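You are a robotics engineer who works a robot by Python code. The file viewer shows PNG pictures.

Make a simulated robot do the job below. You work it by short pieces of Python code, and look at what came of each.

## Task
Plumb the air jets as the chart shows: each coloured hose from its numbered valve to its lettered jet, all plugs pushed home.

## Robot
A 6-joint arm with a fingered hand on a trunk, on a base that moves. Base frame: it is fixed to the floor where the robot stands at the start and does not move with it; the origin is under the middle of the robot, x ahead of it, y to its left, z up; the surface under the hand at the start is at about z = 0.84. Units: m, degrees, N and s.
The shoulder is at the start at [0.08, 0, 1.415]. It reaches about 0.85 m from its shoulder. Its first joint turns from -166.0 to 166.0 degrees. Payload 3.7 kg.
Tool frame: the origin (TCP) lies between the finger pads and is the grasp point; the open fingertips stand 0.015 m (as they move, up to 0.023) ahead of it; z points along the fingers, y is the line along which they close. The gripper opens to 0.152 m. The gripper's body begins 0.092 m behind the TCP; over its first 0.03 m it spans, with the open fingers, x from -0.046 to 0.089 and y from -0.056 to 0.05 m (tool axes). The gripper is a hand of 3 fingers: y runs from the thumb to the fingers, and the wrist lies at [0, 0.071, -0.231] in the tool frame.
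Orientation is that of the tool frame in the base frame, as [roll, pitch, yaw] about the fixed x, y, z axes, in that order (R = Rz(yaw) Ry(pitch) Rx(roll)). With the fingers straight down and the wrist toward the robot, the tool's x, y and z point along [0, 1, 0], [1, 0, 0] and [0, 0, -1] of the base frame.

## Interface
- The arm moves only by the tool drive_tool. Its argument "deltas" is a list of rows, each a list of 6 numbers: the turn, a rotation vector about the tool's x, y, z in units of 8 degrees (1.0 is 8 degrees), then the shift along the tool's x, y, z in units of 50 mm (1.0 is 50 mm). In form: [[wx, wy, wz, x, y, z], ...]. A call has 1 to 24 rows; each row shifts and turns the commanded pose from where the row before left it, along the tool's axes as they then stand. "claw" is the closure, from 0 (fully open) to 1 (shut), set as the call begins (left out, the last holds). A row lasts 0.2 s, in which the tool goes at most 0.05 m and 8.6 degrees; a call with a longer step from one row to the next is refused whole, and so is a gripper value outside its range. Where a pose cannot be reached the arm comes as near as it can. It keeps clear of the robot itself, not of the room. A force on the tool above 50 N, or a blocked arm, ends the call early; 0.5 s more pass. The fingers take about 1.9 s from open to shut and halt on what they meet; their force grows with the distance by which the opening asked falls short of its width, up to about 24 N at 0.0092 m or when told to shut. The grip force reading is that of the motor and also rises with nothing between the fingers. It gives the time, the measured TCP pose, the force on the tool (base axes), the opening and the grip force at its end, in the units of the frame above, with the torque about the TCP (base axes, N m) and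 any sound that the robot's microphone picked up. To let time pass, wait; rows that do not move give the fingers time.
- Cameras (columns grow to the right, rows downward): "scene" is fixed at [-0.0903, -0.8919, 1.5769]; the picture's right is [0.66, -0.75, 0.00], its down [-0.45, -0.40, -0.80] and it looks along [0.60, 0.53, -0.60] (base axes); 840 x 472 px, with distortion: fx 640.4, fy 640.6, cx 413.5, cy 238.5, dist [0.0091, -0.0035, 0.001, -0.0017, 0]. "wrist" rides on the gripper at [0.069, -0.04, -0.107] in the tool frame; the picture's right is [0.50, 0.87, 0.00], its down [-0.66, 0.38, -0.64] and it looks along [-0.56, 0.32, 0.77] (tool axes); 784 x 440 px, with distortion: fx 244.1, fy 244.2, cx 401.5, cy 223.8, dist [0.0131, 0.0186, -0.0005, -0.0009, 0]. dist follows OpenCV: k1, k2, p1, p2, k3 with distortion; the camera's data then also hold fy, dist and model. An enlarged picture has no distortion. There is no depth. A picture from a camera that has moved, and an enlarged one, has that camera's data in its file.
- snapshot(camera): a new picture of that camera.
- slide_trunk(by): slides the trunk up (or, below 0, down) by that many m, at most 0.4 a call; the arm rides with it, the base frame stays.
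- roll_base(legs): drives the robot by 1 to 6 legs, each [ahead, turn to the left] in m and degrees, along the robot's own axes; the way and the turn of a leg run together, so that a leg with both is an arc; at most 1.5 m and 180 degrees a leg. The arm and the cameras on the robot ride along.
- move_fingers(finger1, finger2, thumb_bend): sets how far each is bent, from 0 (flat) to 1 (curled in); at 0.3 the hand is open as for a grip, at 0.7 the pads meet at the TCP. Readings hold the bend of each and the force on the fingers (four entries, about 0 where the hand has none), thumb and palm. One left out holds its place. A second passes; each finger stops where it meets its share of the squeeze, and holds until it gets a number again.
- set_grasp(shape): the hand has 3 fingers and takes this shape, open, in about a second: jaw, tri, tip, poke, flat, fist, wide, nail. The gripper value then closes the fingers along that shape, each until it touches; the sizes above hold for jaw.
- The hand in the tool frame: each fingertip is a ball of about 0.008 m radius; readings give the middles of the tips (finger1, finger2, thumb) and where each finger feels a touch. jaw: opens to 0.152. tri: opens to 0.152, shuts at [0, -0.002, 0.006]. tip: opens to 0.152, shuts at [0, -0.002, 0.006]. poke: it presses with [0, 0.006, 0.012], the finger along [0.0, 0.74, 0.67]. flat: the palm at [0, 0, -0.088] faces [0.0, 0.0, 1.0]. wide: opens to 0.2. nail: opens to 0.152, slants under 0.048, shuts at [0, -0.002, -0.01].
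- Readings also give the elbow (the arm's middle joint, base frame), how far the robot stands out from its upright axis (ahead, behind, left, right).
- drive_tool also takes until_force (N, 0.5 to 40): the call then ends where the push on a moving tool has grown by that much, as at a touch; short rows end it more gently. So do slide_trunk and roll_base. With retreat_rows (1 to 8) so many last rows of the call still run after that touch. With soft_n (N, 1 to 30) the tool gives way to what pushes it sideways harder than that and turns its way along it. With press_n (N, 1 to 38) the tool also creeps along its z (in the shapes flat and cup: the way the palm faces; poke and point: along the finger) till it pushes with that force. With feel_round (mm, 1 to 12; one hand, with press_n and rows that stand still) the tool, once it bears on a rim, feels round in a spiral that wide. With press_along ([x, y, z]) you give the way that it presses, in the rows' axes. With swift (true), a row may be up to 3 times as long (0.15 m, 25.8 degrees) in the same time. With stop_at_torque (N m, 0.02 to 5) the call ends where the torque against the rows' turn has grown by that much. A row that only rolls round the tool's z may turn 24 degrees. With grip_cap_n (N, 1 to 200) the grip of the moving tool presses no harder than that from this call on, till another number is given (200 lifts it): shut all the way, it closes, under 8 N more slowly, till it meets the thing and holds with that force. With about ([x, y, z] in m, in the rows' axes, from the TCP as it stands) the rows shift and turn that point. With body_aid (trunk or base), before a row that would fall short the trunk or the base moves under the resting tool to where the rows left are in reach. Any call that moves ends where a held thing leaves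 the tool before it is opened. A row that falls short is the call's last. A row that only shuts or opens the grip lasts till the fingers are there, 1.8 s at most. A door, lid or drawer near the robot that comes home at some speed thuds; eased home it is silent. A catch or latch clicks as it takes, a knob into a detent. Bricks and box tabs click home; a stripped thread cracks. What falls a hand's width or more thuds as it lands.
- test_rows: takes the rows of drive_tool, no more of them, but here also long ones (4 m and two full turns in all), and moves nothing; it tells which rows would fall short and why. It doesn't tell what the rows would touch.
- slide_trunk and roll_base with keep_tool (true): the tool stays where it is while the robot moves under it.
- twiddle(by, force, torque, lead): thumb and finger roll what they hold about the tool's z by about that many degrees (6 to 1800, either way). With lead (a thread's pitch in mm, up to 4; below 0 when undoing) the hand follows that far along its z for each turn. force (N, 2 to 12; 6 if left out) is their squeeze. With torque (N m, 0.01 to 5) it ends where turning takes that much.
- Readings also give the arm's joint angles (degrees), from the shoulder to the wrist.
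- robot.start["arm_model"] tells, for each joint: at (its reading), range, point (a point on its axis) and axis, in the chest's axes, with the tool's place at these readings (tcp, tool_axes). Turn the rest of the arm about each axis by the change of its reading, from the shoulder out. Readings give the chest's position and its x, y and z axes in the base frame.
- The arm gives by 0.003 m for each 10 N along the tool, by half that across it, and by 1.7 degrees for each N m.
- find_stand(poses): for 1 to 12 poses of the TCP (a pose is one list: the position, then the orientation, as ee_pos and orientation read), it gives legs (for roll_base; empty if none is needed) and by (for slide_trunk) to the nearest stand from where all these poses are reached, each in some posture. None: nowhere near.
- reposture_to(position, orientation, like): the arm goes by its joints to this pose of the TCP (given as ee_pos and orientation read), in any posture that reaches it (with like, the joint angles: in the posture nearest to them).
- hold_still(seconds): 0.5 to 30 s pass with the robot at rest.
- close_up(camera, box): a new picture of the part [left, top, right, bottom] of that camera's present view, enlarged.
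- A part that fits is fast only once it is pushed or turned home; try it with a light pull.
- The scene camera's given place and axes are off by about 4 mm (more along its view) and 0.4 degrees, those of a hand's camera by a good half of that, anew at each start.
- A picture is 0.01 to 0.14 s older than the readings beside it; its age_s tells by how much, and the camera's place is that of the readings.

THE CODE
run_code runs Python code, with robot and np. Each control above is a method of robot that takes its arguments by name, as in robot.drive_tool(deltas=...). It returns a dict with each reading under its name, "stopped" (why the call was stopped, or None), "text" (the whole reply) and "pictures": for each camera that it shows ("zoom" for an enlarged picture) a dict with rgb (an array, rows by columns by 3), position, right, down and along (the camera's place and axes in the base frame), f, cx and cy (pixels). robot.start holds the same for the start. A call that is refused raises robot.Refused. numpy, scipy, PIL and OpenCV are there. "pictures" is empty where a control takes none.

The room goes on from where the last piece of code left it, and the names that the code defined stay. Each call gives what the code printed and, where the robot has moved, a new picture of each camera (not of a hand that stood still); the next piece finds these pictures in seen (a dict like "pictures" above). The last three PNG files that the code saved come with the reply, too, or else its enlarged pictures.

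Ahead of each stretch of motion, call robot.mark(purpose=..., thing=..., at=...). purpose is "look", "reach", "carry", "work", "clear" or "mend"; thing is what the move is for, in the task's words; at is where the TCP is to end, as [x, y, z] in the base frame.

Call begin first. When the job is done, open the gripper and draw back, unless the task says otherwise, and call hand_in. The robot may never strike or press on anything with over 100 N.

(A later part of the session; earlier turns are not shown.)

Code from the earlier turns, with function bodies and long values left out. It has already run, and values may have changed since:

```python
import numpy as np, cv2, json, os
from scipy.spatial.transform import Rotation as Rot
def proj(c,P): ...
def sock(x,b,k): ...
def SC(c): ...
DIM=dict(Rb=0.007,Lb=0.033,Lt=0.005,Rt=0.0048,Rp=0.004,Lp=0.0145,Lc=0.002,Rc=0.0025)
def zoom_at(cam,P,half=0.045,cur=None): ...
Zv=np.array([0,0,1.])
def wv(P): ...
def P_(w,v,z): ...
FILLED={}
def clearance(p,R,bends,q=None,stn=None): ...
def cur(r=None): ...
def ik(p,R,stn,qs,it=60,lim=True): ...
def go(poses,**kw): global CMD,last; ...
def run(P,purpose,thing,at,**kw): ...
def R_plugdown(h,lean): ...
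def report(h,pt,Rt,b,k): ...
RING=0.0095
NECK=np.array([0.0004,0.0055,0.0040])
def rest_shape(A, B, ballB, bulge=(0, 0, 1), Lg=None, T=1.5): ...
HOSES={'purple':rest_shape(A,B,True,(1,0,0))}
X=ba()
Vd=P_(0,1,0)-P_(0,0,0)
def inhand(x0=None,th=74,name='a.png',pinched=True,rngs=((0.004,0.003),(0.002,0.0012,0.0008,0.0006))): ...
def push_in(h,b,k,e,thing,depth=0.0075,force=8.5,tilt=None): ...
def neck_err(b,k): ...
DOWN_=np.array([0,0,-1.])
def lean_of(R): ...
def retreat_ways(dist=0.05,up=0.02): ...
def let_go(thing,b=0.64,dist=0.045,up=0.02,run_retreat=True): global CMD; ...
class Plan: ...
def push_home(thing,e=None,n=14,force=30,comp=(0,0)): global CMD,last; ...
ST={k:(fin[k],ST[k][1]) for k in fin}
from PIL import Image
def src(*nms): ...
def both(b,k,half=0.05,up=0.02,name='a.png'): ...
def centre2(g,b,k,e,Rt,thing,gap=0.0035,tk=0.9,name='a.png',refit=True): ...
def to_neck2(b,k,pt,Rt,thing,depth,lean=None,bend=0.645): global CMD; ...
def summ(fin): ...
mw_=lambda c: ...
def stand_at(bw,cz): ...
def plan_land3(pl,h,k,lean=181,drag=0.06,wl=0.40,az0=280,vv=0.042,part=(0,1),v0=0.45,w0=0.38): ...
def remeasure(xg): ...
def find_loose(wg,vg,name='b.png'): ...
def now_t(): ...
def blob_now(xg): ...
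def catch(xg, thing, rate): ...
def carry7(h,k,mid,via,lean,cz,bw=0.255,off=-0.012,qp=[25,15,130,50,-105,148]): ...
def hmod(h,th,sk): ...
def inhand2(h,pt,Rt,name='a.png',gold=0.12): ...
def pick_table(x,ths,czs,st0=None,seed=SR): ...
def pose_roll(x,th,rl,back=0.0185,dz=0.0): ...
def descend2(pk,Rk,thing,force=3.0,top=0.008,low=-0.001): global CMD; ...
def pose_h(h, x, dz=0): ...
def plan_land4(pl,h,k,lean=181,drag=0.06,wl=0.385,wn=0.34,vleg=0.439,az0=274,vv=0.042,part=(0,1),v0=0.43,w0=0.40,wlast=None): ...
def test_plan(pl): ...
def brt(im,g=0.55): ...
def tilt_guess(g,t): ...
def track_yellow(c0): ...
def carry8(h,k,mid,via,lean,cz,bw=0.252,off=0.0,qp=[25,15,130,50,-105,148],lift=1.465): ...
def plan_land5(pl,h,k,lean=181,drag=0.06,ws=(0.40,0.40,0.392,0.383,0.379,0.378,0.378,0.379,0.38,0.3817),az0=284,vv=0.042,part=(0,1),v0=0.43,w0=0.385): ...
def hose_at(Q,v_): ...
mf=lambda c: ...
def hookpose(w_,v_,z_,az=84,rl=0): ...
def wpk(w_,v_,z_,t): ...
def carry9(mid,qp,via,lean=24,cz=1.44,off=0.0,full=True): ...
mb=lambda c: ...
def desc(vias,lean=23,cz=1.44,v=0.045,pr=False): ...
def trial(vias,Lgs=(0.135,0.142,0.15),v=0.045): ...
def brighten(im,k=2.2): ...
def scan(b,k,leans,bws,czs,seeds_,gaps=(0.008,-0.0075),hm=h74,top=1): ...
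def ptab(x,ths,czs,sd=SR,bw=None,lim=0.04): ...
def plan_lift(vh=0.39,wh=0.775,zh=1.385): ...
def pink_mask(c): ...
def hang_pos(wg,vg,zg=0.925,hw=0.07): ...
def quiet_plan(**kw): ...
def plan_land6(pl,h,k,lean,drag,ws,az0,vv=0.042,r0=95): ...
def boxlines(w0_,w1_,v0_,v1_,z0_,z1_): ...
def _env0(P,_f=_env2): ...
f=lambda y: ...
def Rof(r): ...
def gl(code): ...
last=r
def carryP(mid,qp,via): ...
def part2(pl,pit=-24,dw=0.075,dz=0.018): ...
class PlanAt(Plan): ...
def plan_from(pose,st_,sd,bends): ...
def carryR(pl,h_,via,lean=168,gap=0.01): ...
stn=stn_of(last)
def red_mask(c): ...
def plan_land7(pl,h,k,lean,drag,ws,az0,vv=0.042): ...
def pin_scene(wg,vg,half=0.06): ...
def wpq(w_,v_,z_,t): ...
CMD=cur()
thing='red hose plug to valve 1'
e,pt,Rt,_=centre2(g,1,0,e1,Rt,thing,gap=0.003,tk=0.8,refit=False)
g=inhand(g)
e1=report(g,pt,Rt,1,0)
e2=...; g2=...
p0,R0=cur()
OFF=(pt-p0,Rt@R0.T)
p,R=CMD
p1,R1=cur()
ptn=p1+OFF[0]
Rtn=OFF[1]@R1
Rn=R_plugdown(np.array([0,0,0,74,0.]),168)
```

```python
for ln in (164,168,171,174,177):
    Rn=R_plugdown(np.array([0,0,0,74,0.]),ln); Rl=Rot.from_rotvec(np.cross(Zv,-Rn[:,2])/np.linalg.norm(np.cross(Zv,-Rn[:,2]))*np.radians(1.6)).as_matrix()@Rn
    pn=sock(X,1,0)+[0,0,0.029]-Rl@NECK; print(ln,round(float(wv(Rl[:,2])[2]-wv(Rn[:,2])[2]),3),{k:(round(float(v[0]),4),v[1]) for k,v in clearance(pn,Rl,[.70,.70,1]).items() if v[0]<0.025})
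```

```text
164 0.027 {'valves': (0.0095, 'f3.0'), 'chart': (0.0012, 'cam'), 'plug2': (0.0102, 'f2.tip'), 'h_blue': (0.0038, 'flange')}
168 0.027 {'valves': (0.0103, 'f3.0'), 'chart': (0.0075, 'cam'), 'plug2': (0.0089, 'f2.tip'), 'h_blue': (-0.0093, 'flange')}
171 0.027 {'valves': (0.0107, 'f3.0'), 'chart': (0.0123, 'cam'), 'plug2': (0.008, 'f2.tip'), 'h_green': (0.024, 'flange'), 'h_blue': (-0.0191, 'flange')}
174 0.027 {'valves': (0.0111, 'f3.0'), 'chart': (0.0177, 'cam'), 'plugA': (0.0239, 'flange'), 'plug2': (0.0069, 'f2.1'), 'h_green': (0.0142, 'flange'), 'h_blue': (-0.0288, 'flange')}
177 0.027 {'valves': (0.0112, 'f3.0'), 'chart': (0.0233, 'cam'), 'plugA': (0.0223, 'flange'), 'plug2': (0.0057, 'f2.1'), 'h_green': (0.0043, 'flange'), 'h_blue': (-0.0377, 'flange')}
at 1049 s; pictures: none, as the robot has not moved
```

```python
en=to_neck2(1,0,ptn,Rtn,thing,0.0062,lean=171,bend=0.65)
print(en)
both(1,0)
```

```text
err mm [-1.   1.1  2. ] deg [-0.15 -0.24  0.04]
stopped: None | time_s 1049.5 | ee_pos [0.6082, -0.3402, 0.8942] | force [-0.1, 0.0, 3.5] | wrist_torque [-0.01, -0.04, -0.03] | bend [0.69, 0.69, 1.0] | finger forces [10.9, 11.2, 0.1, 0.1, 0.1, 0.1] | joint angles [-8.2, 24.4, 0.0, 47.5, -14.7, -40.0, 27.9] | chest position [-0.0741, -0.4133, 1.4365]
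   extra: {'touch': [[0.0054, 0.0085, 0.0083], [-0.0058, 0.0081, 0.0089], None], "joints allow a turn about the tool's z of": [80.0, -50.0]}
stopped: None | time_s 1050.7 | ee_pos [0.6098, -0.339, 0.8929] | force [0.3, 1.3, -0.1] | bend [0.65, 0.65, 1.0] | finger forces [0.1, 0.1, 0.0, 0.0, 0.1, 0.1]
   extra: {'mean force': [-0.43, -0.24, 0.58]}
  shift (w,v,z) mm [ 6.   1.4 21.4] turn 3.8
  err mm [ 0.8 -1.6  0.2] deg [ 0.22 -0.29  0.42]
stopped: None | time_s 1051.8 | ee_pos [0.6167, -0.3418, 0.9145] | force [0.1, -0.6, 0.3] | wrist_torque [-0.01, 0.0, -0.01] | bend [0.65, 0.65, 1.0] | finger forces [0.0, 0.1, 0.0, 0.1, 0.0, 0.0] | joint angles [-6.3, 22.9, 0.0, 54.5, -10.4, -44.2, 18.5] | chest position [-0.072, -0.4133, 1.4368]
   extra: {"joints allow a turn about the tool's z of": [100.0, -70.0]}
locate: n [30] med px 0.06 tool - reading mm (w,v,z) [-2.2 -0.5  0.9] deg [ 0.04 -0.06 -0.09] dR -0.00001
NECK - socket mm [ 0.2  0.6 42.1]
[0.0002 0.0006 0.0421]
at 1052 s; pictures: scene, wrist, b.png, a.png
```

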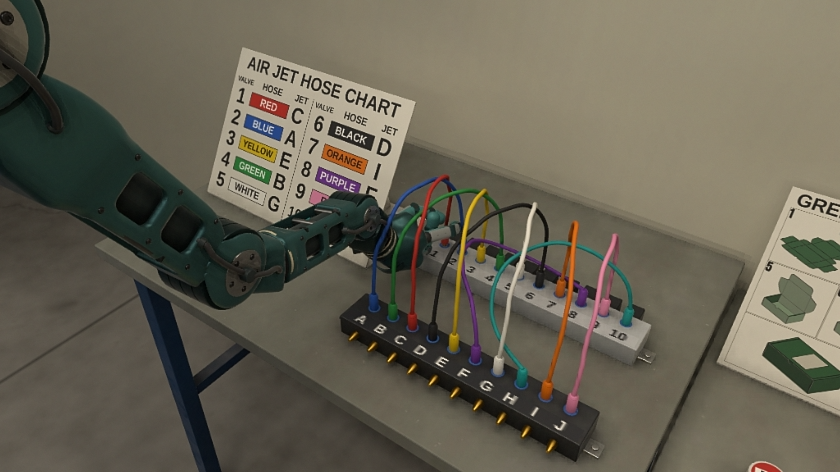

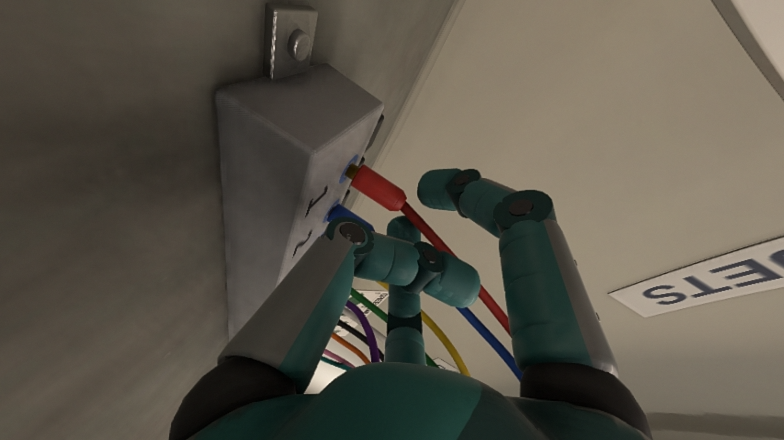

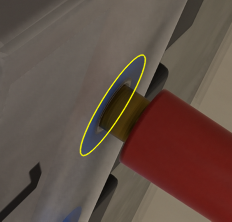

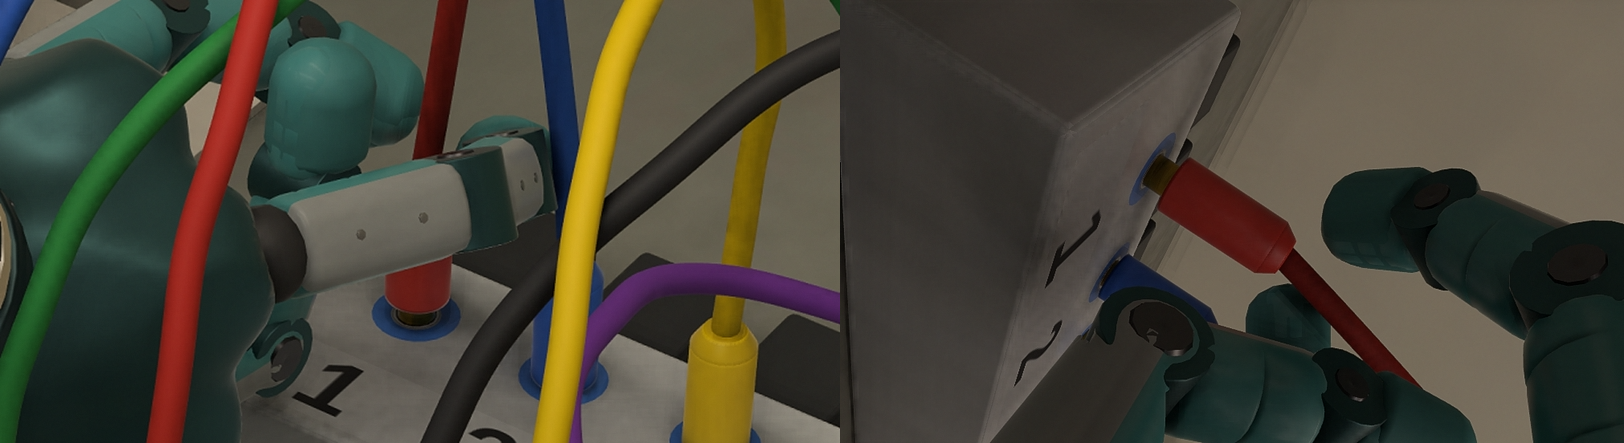

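```python
r=push_home(thing,e=en,n=14,force=33,comp=(-0.1,0))
both(1,0)
```

```text
stopped: None | time_s 1052.9 | ee_pos [0.6167, -0.3407, 0.9141] | force [0.5, -0.2, 0.8] | bend [0.7, 0.7, 1.0] | finger forces [0.1, 0.2, 0.0, 0.0, 0.1, 0.1]
   extra: {'mean force': [0.53, -0.22, 0.14]}
  err mm [ 4.3 -0.7 17.6] deg [ 0.42 -2.31  0.31]
stopped: None | time_s 1055.9 | ee_pos [0.6176, -0.3405, 0.9049] | force [0.1, -3.1, 25.2] | wrist_torque [-0.04, -0.08, 0.03] | bend [0.7, 0.7, 1.0] | finger forces [6.8, 11.2, 0.0, 0.1, 0.0, 0.1] | joint angles [-6.5, 25.4, 0.0, 45.8, -12.7, -36.5, 21.4] | chest position [-0.0782, -0.4141, 1.4366]
   extra: {'touch': [[0.0038, 0.002, 0.0036], [-0.0047, 0.0014, 0.0039], None], "joints allow a turn about the tool's z of": [70.0, -40.0], 'heard': 'snap'}
SOUND: ['heard: snap']
at 1056 s; pictures: scene, wrist, a.png
```

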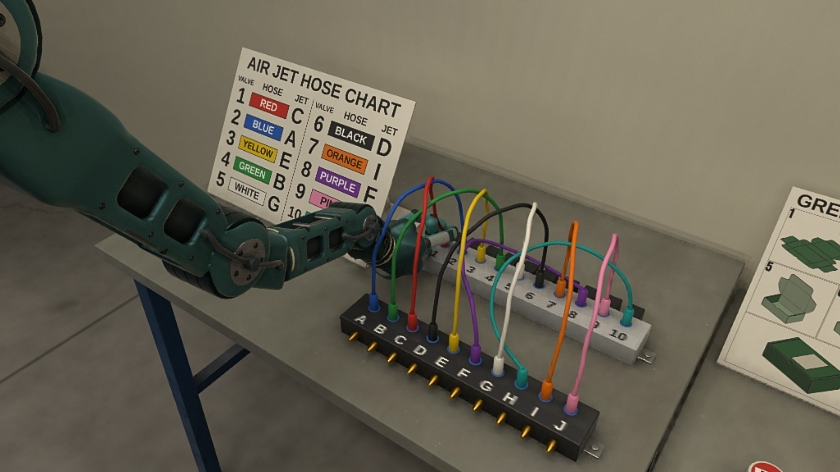

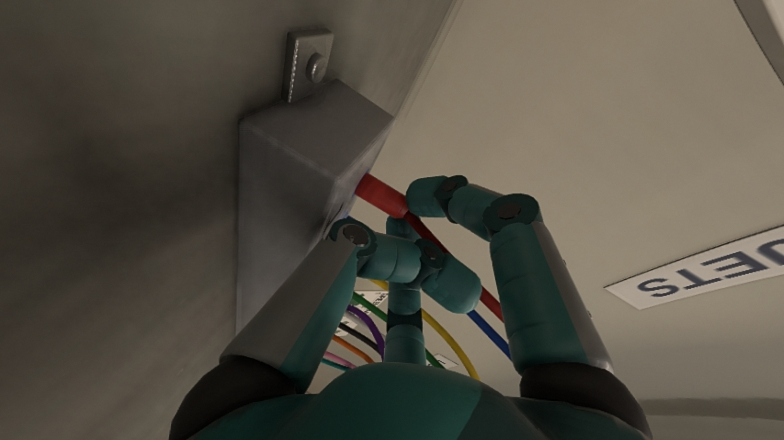

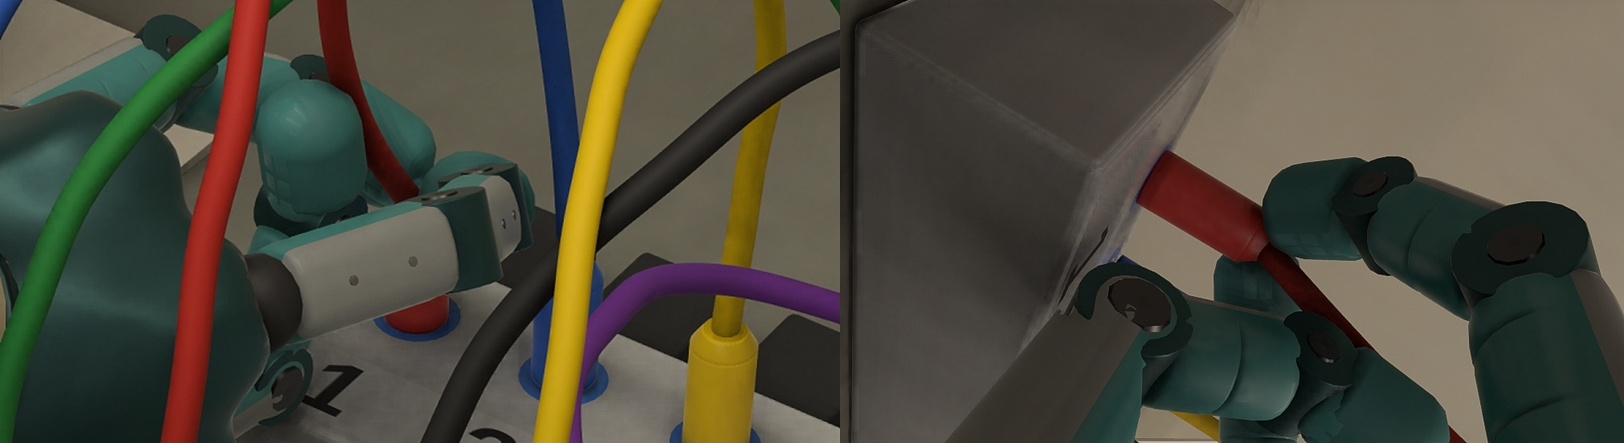

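```python
FILLED[(1,0)]='red'
let_go(thing,b=0.645,run_retreat=False)
W=retreat_ways(0.04,0.02)
pl=Plan([.645,.645,1]); pl.arm(W,v=0.03,w=8,show=0.025); print(pl.ok)
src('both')
ims=[zoom_at('wrist',sock(X,1,k)+[0,0,0.004],0.018)['rgb'] for k in (0,1)]
Image.fromarray(np.hstack([brighten(i) for i in ims])).save('a.png')
```

```text
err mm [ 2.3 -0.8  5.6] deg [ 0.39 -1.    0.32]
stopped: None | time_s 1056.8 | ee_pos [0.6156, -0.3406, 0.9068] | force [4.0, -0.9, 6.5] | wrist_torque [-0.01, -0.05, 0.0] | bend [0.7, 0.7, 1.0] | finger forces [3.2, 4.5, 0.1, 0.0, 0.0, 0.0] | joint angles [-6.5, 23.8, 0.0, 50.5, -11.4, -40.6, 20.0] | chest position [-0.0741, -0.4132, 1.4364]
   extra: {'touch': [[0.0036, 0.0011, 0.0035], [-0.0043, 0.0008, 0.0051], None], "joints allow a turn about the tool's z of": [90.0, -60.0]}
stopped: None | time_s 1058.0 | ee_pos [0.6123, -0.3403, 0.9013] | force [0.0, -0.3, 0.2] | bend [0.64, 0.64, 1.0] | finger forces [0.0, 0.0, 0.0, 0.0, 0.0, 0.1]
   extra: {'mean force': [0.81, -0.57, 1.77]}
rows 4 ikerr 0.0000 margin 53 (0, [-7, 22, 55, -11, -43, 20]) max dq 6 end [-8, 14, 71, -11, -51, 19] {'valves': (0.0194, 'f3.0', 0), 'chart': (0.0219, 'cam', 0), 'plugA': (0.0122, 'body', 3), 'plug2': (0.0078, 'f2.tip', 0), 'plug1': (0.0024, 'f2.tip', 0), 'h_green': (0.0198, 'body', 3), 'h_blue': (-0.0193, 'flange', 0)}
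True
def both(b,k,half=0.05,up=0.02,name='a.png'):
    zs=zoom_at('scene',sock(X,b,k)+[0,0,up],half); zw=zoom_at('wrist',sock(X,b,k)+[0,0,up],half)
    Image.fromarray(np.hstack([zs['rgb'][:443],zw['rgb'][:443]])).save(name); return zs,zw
at 1058 s; pictures: scene, wrist, a.png
```

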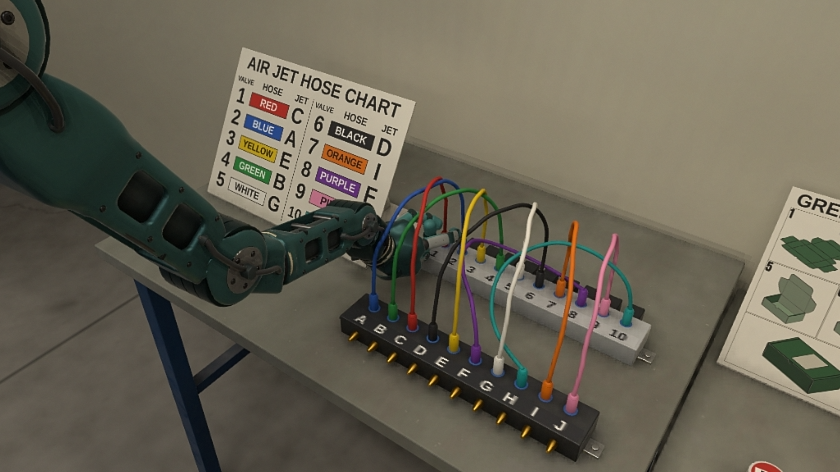

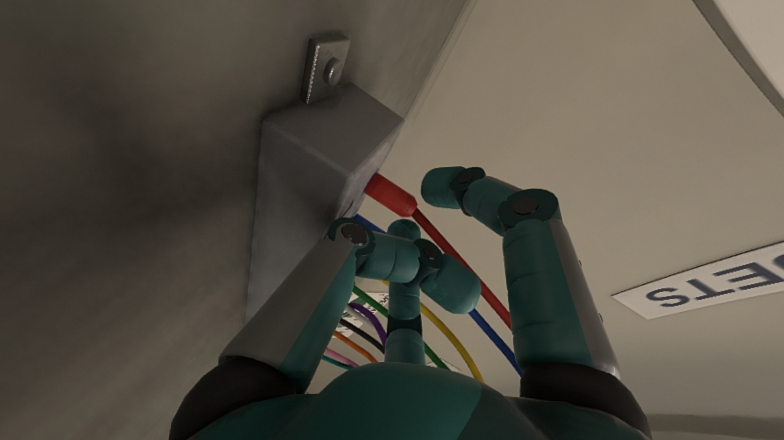

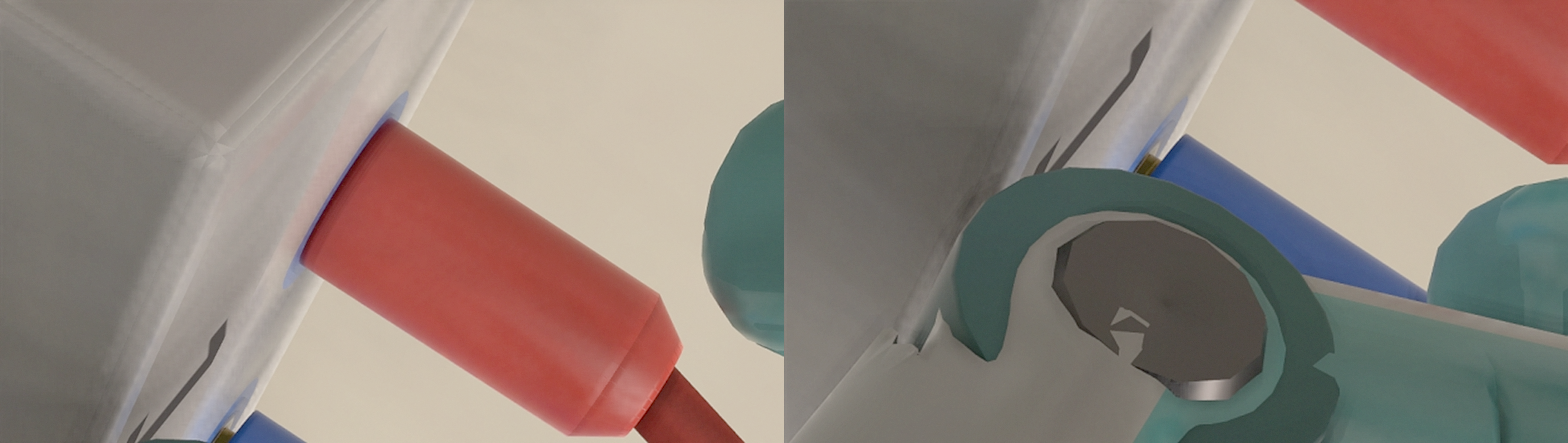

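```python
print(DIM,RING)
def foot(b,k,half=0.016):
    C=sock(X,b,k); c=zoom_at('scene',C+[0,0,0.004],half); return c
FT={(b,k):foot(b,k) for b in (0,1) for k in range(10)}
def crop(c,C,r=0.015,S=300):
    u,v_=proj(c,(C+[0,0,0.002])[None])[0]; s=r*c['f']/((C-c['position'])@c['along']); M=np.array([[S/2/s,0,S/2-u*S/2/s],[0,S/2/s,S/2-v_*S/2/s]])
    return cv2.warpAffine(c['rgb'],M,(S,S),flags=cv2.INTER_CUBIC)
for b,nm in ((0,'a.png'),(1,'b.png')):
    T=[]
    for k in range(10):
        im=np.ascontiguousarray(brighten(crop(FT[b,k],sock(X,b,k)))); cv2.putText(im,('ABCDEFGHIJ'[k] if b==0 else str(k+1))+' '+FILLED[b,k],(4,20),0,0.6,(255,255,255),2); T.append(im)
    Image.fromarray(np.vstack([np.hstack(T[:5]),np.hstack(T[5:])])).save(nm)
```

```text
{'Rb': 0.007, 'Lb': 0.03, 'Lt': 0.004, 'Rt': 0.0047, 'Rp': 0.0039, 'Lp': 0.013, 'Lc': 0.002, 'Rc': 0.0022} 0.0095
at 1058 s; pictures: a.png, b.png
```

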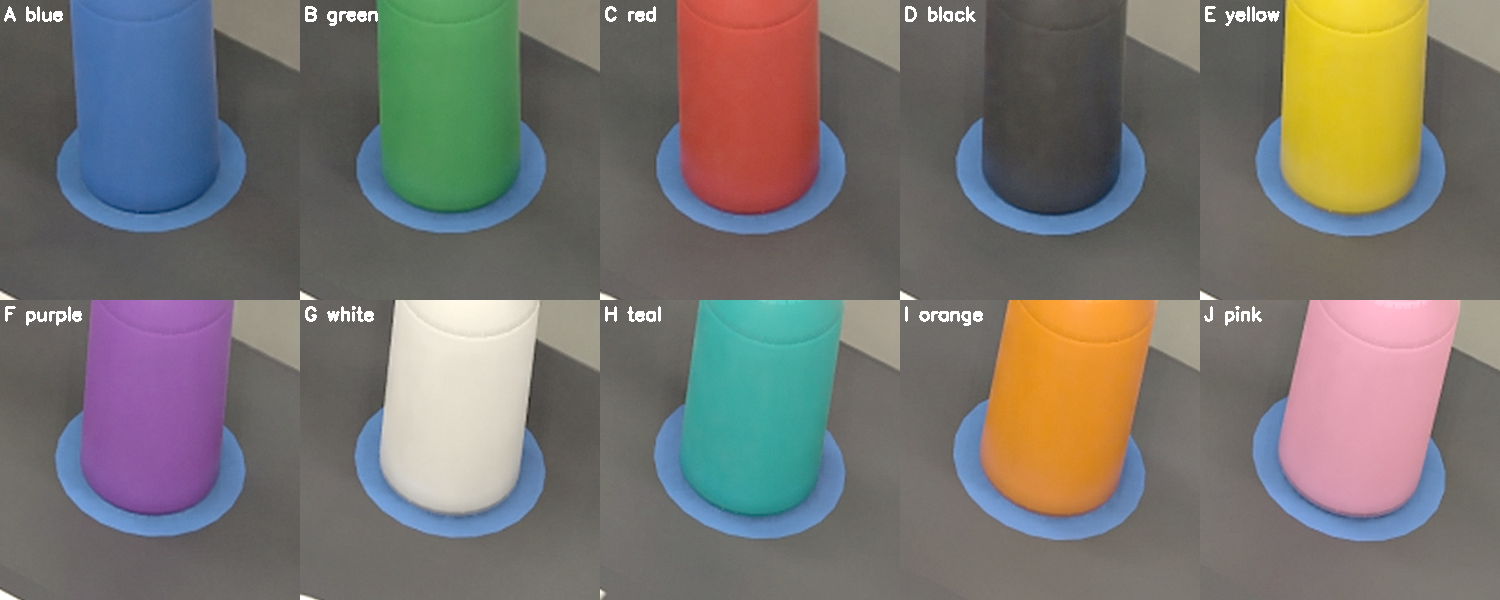

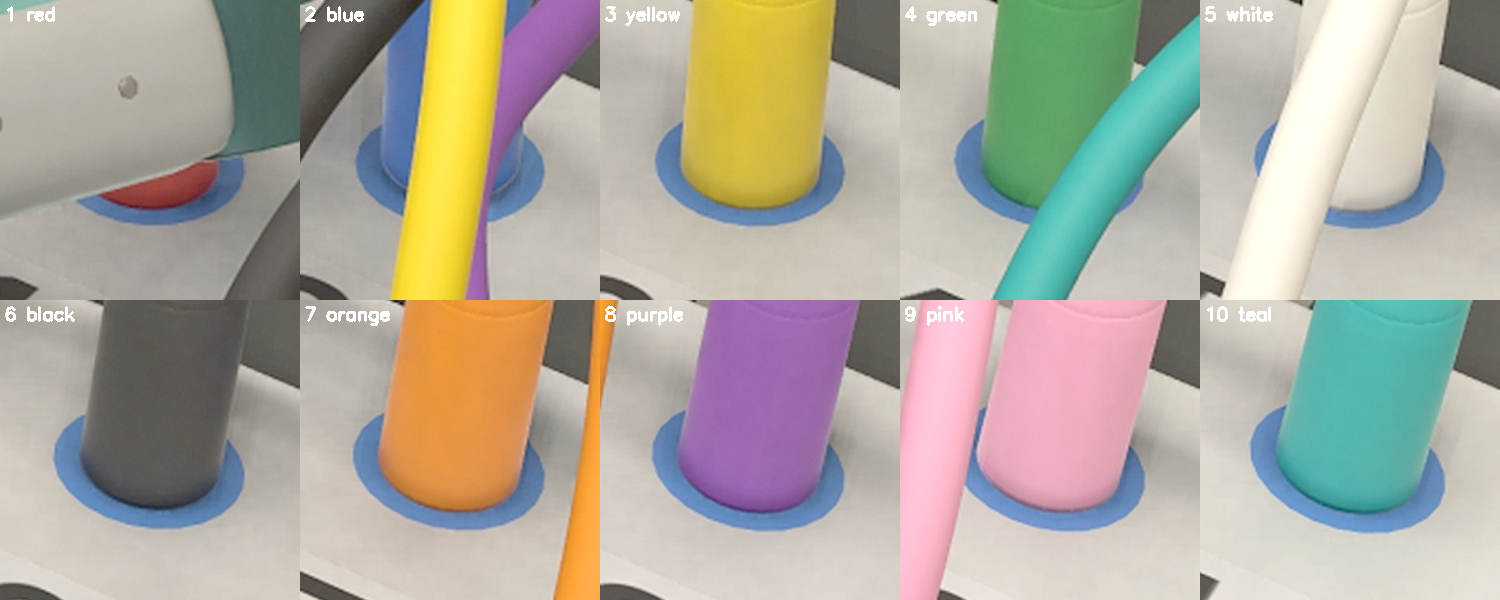

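```python
Qr=rest_shape((wv(sock(X,0,2)),DOWN_),(wv(sock(X,1,0)),DOWN_),True,bulge=(0,0,1))
HOSES['red']=Qr; ST['red']=(Qr,(1,1))
zs=SC(seen['scene']); im=cv2.resize(zs['rgb'],None,fx=3,fy=3,interpolation=cv2.INTER_CUBIC)
for nm,col in (('red',(255,255,0)),('blue',(0,255,255)),('green',(255,0,255))):
    for u,v_ in proj(zs,np.array([P_(*q_) for q_ in HOSES[nm]])): cv2.circle(im,(int(u*3+1),int(v_*3+1)),3,col,-1)
Image.fromarray(im[450:1100,950:1750]).save('a.png')
for ln in (150,154,158,162,166,170):
    Rn=R_plugdown(np.array([0,0,0,74,0.]),ln); Rl=Rot.from_rotvec(np.cross(Zv,-Rn[:,2])/np.linalg.norm(np.cross(Zv,-Rn[:,2]))*np.radians(2)).as_matrix()@Rn
    for zt,R_,bd in ((0.039,Rn,.655),(0.031,Rl,.70)):
        pn=sock(X,1,1)+[0,0,zt]-R_@NECK; q,e_=ik(pn,R_,stn(),np.array(last['joint angles']),lim=False)
        print(ln,zt,{k:(round(float(v[0]),4),v[1]) for k,v in clearance(pn,R_,[bd,bd,1],q,stn()).items() if v[0]<0.02 and k!='plug2'})
```

```text
Traceback (most recent call last):
  File "code540", line 10, in <module>
    pn=sock(X,1,1)+[0,0,zt]-R_@NECK; q,e_=ik(pn,R_,stn(),np.array(last['joint angles']),lim=False)
                                                   ~~~^^
TypeError: 'tuple' object is not callable
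at 1058 s; pictures: a.png
```

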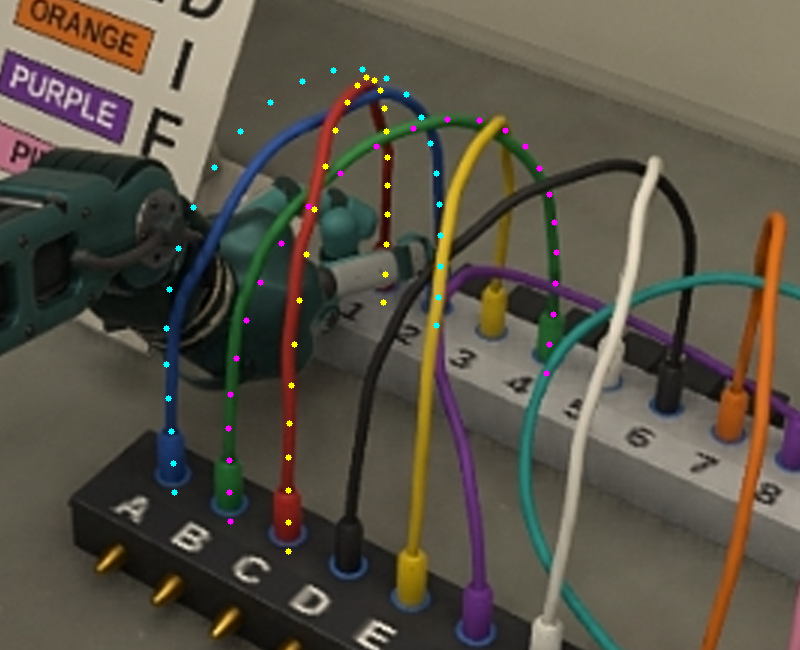

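```python
pl0=Plan([.645,.645,1]); st0=pl0.st; q0=pl0.q
for ln in (150,154,158,162,166,170):
    Rn=R_plugdown(np.array([0,0,0,74,0.]),ln); Rl=Rot.from_rotvec(np.cross(Zv,-Rn[:,2])/np.linalg.norm(np.cross(Zv,-Rn[:,2]))*np.radians(2)).as_matrix()@Rn
    for zt,R_,bd in ((0.039,Rn,.655),(0.031,Rl,.70)):
        pn=sock(X,1,1)+[0,0,zt]-R_@NECK; q,e_=ik(pn,R_,st0,q0,lim=False)
        print(ln,zt,np.round(q).astype(int),{k:(round(float(v[0]),4),v[1]) for k,v in clearance(pn,R_,[bd,bd,1],q,st0).items() if v[0]<0.02 and k!='plug2'})
p,R=cur(); print(wv(p+R@NECK-sock(X,1,0)), lean_of(R), NECK)
```

```text
150 0.039 [-11  31   0  41 -29 -48  54] {'valves': (0.0143, 'f3.0'), 'chart': (-0.0146, 'cam'), 'plug3': (0.0121, 'f2.tip'), 'plug1': (0.0109, 'f1.tip'), 'h_purple': (0.0189, 'f2.0'), 'h_yellow': (0.0114, 'f2.tip'), 'h_blue': (0.0014, 'f1.tip'), 'h_red': (-0.0113, 'f1.1')}
150 0.031 [-11  33   0  33 -34 -42  60] {'valves': (0.0062, 'f3.0'), 'chart': (-0.0189, 'cam'), 'plug3': (0.0154, 'f2.tip'), 'plug1': (0.0015, 'f1.1'), 'h_yellow': (0.0173, 'f2.tip'), 'h_blue': (-0.0053, 'f1.tip'), 'h_red': (-0.0101, 'f1.1')}
154 0.039 [ -9  28   0  46 -25 -47  46] {'valves': (0.0153, 'f3.0'), 'chart': (-0.0051, 'cam'), 'plug3': (0.0117, 'f2.tip'), 'plug1': (0.0106, 'f1.tip'), 'h_purple': (0.0155, 'f2.0'), 'h_yellow': (0.0102, 'f2.tip'), 'h_blue': (-0.0006, 'flange'), 'h_red': (-0.0109, 'f1.1')}
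154 0.031 [-10  29   0  40 -29 -42  51] {'valves': (0.0075, 'f3.0'), 'chart': (-0.01, 'cam'), 'plug3': (0.0143, 'f2.tip'), 'plug1': (0.0016, 'f1.1'), 'h_yellow': (0.0159, 'f2.tip'), 'h_blue': (-0.0053, 'f1.tip'), 'h_red': (-0.008, 'f1.1')}
158 0.039 [ -8  26   0  49 -21 -46  39] {'valves': (0.0162, 'f3.0'), 'chart': (0.0043, 'cam'), 'plug3': (0.0113, 'f2.tip'), 'plug1': (0.0104, 'f1.tip'), 'h_purple': (0.0123, 'f2.0'), 'h_yellow': (0.0085, 'f2.tip'), 'h_blue': (-0.0135, 'flange'), 'h_red': (-0.0099, 'f1.1')}
158 0.031 [ -8  27   0  44 -25 -41  43] {'valves': (0.0088, 'f3.0'), 'chart': (-0.0005, 'cam'), 'plug3': (0.0129, 'f2.tip'), 'plug1': (0.0018, 'f1.1'), 'h_purple': (0.0183, 'f2.0'), 'h_yellow': (0.014, 'f2.1'), 'h_blue': (-0.0115, 'flange'), 'h_red': (-0.0056, 'f1.1')}
162 0.039 [ -6  24   0  52 -17 -46  31] {'valves': (0.0171, 'f3.0'), 'chart': (0.0139, 'cam'), 'plug3': (0.0111, 'f2.tip'), 'plug1': (0.0102, 'f1.tip'), 'h_purple': (0.0089, 'f2.0'), 'h_green': (0.0175, 'flange'), 'h_yellow': (0.0067, 'f2.tip'), 'h_blue': (-0.0262, 'flange'), 'h_red': (-0.0097, 'f1.1')}
162 0.031 [ -6  25   0  47 -20 -40  34] {'valves': (0.0098, 'f3.0'), 'chart': (0.009, 'cam'), 'plug3': (0.0116, 'f2.tip'), 'plug1': (0.0022, 'f1.1'), 'h_purple': (0.015, 'f2.0'), 'h_green': (0.0166, 'flange'), 'h_yellow': (0.0121, 'f2.1'), 'h_blue': (-0.0239, 'flange'), 'h_red': (-0.0033, 'f1.1')}
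166 0.039 [ -4  23   0  54 -13 -45  23] {'valves': (0.0178, 'f3.0'), 'plug3': (0.0109, 'f2.tip'), 'plug1': (0.01, 'f1.tip'), 'h_purple': (0.006, 'f2.0'), 'h_green': (0.0048, 'flange'), 'h_yellow': (0.005, 'f2.tip'), 'h_blue': (-0.0377, 'flange'), 'h_red': (-0.0087, 'f1.1')}
166 0.031 [ -4  24   0  49 -15 -39  25] {'valves': (0.0107, 'f3.0'), 'chart': (0.0187, 'cam'), 'plug3': (0.0103, 'f2.tip'), 'plug1': (0.0029, 'f1.1'), 'h_purple': (0.0121, 'f2.0'), 'h_green': (0.0036, 'flange'), 'h_yellow': (0.0102, 'f2.1'), 'h_blue': (-0.0348, 'flange'), 'h_red': (-0.0018, 'f1.1')}
170 0.039 [ -2  23   0  55  -8 -44  14] {'valves': (0.0183, 'f3.0'), 'plug3': (0.0104, 'f2.tip'), 'plug1': (0.0098, 'f1.tip'), 'h_purple': (0.0037, 'f2.0'), 'h_green': (-0.0078, 'flange'), 'h_yellow': (0.0033, 'f2.tip'), 'h_blue': (-0.0368, 'flange'), 'h_red': (-0.007, 'f1.1')}
170 0.031 [ -2  23   0  51 -10 -39  16] {'valves': (0.0114, 'f3.0'), 'plug3': (0.0091, 'f2.tip'), 'plug1': (0.0037, 'f1.1'), 'h_purple': (0.0087, 'f2.0'), 'h_green': (-0.0095, 'flange'), 'h_yellow': (0.0083, 'f2.1'), 'h_blue': (-0.0353, 'flange'), 'h_red': (-0.0003, 'f1.1')}
[-0.0018 -0.0008  0.028 ] 171.26089919114628 [0.0004 0.0055 0.004 ]
at 1058 s; pictures: none, as the robot has not moved
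```

```python
def neckpose(k,ln,back,dv,z):
    R_=R_plugdown(np.array([0,0,0,74,0.]),ln); hz=-R_[:,2].copy(); hz[2]=0; hz/=np.linalg.norm(hz)
    return (sock(X,1,k)+hz*back+Vd*dv+[0,0,z]-R_@NECK,R_)
CMD=cur()
W=[neckpose(0,170,0.013,0,0.036),neckpose(0,167,0.026,0.004,0.046),neckpose(0,163.5,0.029,0.022,0.049),neckpose(1,161,0.024,-0.001,0.047),neckpose(1,162.5,0.011,0,0.043),neckpose(1,163.5,0,0,0.0385)]
pl=Plan([.65,.65,1]); pl.arm(W,v=0.014,w=3,sm=0.5,show=0.02); print(pl.ok)
for f_ in pl.fr:
    p_,R_=f_[1],f_[2]; print(np.round(wv(p_+R_@NECK),3),round(lean_of(R_),1),{k:(round(float(v[0]),4),v[1]) for k,v in clearance(p_,R_,[.65,.65,1],f_[3],f_[4]).items() if v[0]<0.012})
```

```text
rows 8 ikerr 0.0000 margin 50 (7, [-5, 24, 52, -16, -45, 28]) max dq 5 end [-5, 24, 52, -16, -45, 28] {'valves': (0.017, 'f3.0', 7), 'chart': (0.0173, 'cam', 7), 'plug3': (0.0101, 'f2.tip', 7), 'plug2': (0.0057, 'f1.tip', 7), 'plug1': (0.002, 'f1.tip', 0), 'h_purple': (0.0069, 'f2.0', 7), 'h_green': (0.0127, 'flange', 7), 'h_yellow': (0.0052, 'f2.tip', 7), 'h_blue': (-0.0307, 'flange', 7), 'h_red': (-0.0104, 'f1.1', 7)}
True
[0.579 0.402 0.906] 171.3 {'plug2': (0.0037, 'f2.tip'), 'plug1': (0.0001, 'f2.tip'), 'h_blue': (-0.0196, 'flange'), 'h_red': (0.0031, 'f2.tip')}
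[0.574 0.401 0.91 ] 170.5 {'plug2': (0.0089, 'f2.tip'), 'plug1': (0.002, 'f1.tip'), 'h_blue': (-0.0173, 'flange'), 'h_red': (0.0045, 'f1.tip')}
[0.564 0.401 0.917] 168.9 {'plug1': (0.0091, 'f1.tip'), 'h_blue': (-0.01, 'flange'), 'h_red': (0.0072, 'f1.tip')}
[0.557 0.404 0.923] 166.6 {'h_blue': (-0.0102, 'flange'), 'h_red': (0.0096, 'f1.tip')}
[0.555 0.414 0.925] 164.2 {'h_blue': (-0.0133, 'flange'), 'h_red': (0.007, 'f1.tip')}
[0.557 0.425 0.925] 162.2 {'h_blue': (-0.0159, 'flange'), 'h_red': (0.0061, 'f1.tip')}
[0.565 0.433 0.922] 161.9 {'h_blue': (-0.0206, 'flange'), 'h_red': (0.0006, 'f1.tip')}
[0.575 0.437 0.919] 162.9 {'plug2': (0.0082, 'f1.tip'), 'plug1': (0.011, 'f1.tip'), 'h_purple': (0.0079, 'f2.0'), 'h_yellow': (0.0115, 'f2.tip'), 'h_blue': (-0.0291, 'flange'), 'h_red': (-0.0069, 'f1.1')}
[0.581 0.44  0.916] 163.5 {'plug3': (0.0101, 'f2.tip'), 'plug2': (0.0057, 'f1.tip'), 'plug1': (0.0097, 'f1.tip'), 'h_purple': (0.0069, 'f2.0'), 'h_yellow': (0.0052, 'f2.tip'), 'h_blue': (-0.0307, 'flange'), 'h_red': (-0.0104, 'f1.1')}
[0.581 0.44  0.916] 163.5 {'plug3': (0.0101, 'f2.tip'), 'plug2': (0.0057, 'f1.tip'), 'plug1': (0.0097, 'f1.tip'), 'h_purple': (0.0069, 'f2.0'), 'h_yellow': (0.0052, 'f2.tip'), 'h_blue': (-0.0307, 'flange'), 'h_red': (-0.0104, 'f1.1')}
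at 1058 s; pictures: none, as the robot has not moved
```

```python
thing='blue hose plug in valve 2'
W=[neckpose(0,170,0.013,0,0.036),neckpose(0,167,0.027,0.004,0.045),neckpose(0,163.5,0.031,0.024,0.047),neckpose(1,161.5,0.025,0.003,0.045),neckpose(1,162.5,0.011,0.002,0.042),neckpose(1,163.5,0,0,0.0385)]
pl=Plan([.65,.65,1]); pl.arm(W,v=0.014,w=3,sm=0.5,show=0.02); assert pl.ok
P=pl.steps[0][1]
r=run(P,'mend',thing,P[-1][0])
en=neck_err(1,1)
both(1,1)
```

```text
rows 8 ikerr 0.0000 margin 50 (7, [-5, 24, 52, -16, -45, 28]) max dq 5 end [-5, 24, 52, -16, -45, 28] {'valves': (0.017, 'f3.0', 7), 'chart': (0.0173, 'cam', 7), 'plug3': (0.0101, 'f2.tip', 7), 'plugA': (0.0194, 'body', 3), 'plug2': (0.0057, 'f1.tip', 7), 'plug1': (0.0022, 'f1.tip', 0), 'h_purple': (0.0067, 'f2.0', 6), 'h_green': (0.0127, 'flange', 7), 'h_yellow': (0.0052, 'f2.tip', 7), 'h_blue': (-0.0307, 'flange', 7), 'h_red': (-0.0104, 'f1.1', 7)}
  err mm [-0.8 -1.7 -1.4] deg [ 0. -0.  0.]
stopped: None | time_s 1060.1 | ee_pos [0.6171, -0.3786, 0.9104] | force [-1.0, 0.9, 0.1] | wrist_torque [0.01, 0.02, 0.08] | bend [0.64, 0.64, 1.0] | finger forces [0.0, 0.0, 0.1, 0.0, 0.0, 0.0] | joint angles [-4.9, 24.2, 0.0, 51.8, -15.6, -44.6, 27.8] | chest position [-0.073, -0.4131, 1.4357]
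   extra: {"joints allow a turn about the tool's z of": [100.0, -50.0]}
locate: n [27] med px 0.09 tool - reading mm (w,v,z) [-0.5  0.2  1.4] deg [ 0.01 -0.09 -0.11] dR -0.00001
NECK - socket mm [-1.5  1.8 38.5]
at 1060 s; pictures: scene, wrist, b.png, a.png
```

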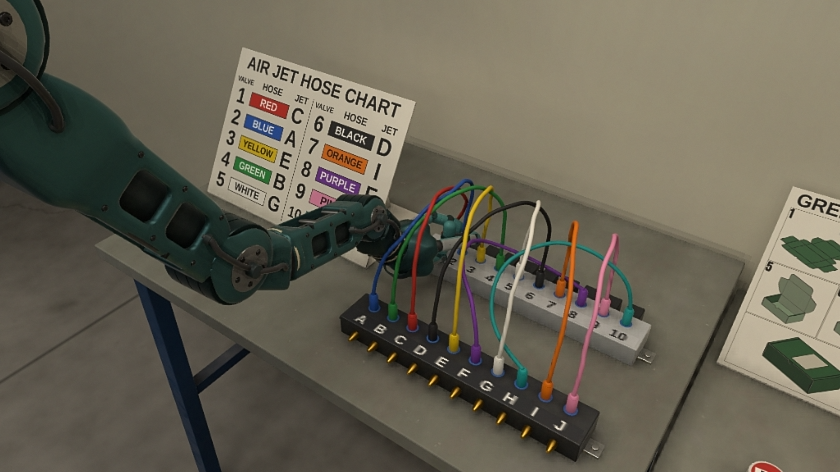

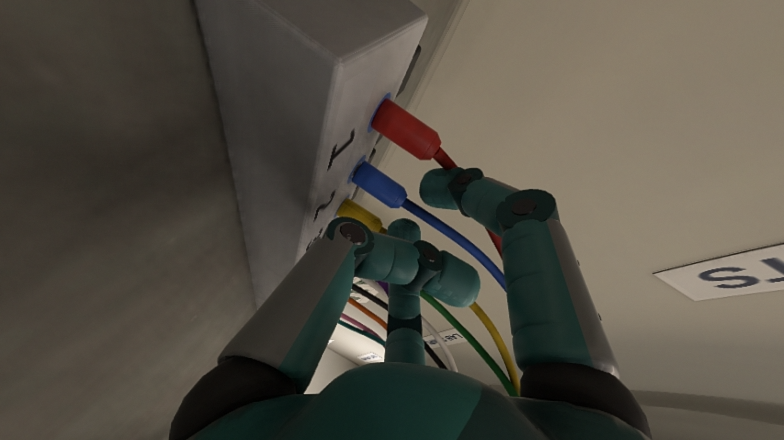

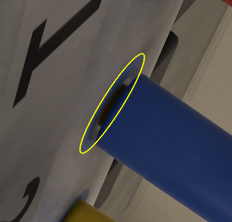

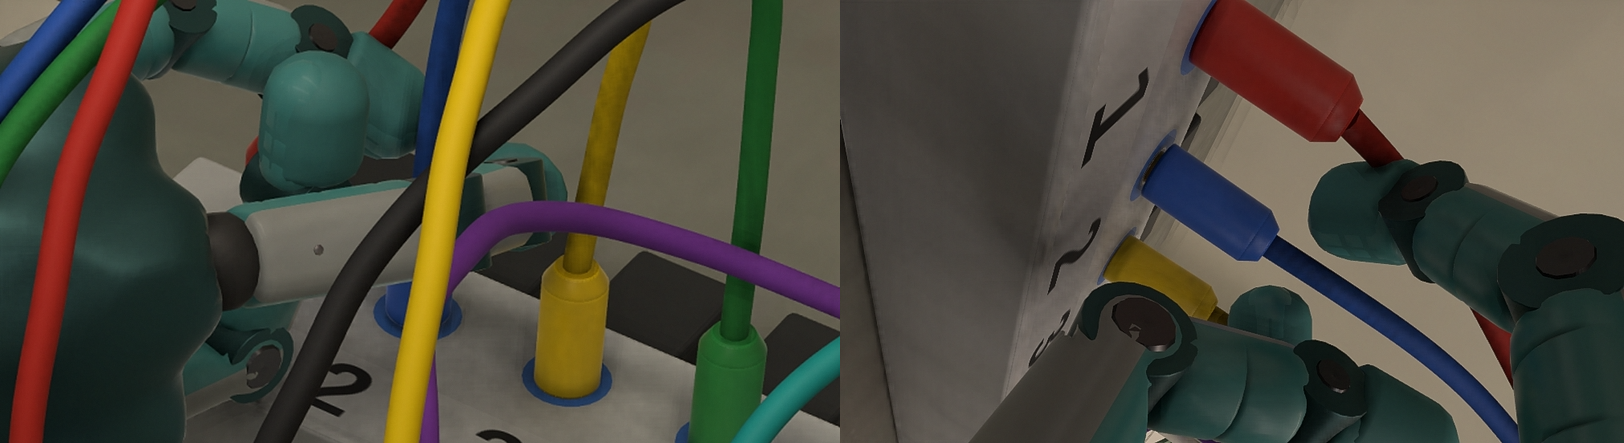

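```python
r=push_home(thing,e=en*np.array([0.7,0.8,1]),n=12,force=31,comp=(-0.1,0))
both(1,1,half=0.03,up=0.012)
```

```text
stopped: None | time_s 1061.1 | ee_pos [0.619, -0.3787, 0.9115] | force [1.7, 0.8, 0.9] | bend [0.7, 0.7, 1.0] | finger forces [0.0, 0.0, 0.1, 0.1, 0.1, 0.1]
   extra: {'mean force': [0.73, 0.43, 0.28]}
  err mm [ 4.9 -1.7 16.4] deg [ 0.16 -1.86 -0.1 ]
stopped: None | time_s 1064.1 | ee_pos [0.6217, -0.3773, 0.9052] | force [0.1, -2.9, 26.6] | wrist_torque [0.0, -0.06, -0.01] | bend [0.7, 0.7, 1.0] | finger forces [3.4, 5.4, 0.1, 0.0, 0.0, 0.0] | joint angles [-5.1, 27.0, 0.0, 43.5, -18.3, -37.9, 31.2] | chest position [-0.0779, -0.4147, 1.4361]
   extra: {'touch': [[0.004, 0.0006, 0.0028], [-0.0045, 0.0019, 0.0025], None], "joints allow a turn about the tool's z of": [70.0, -30.0]}
SOUND: []
at 1064 s; pictures: scene, wrist, a.png
```

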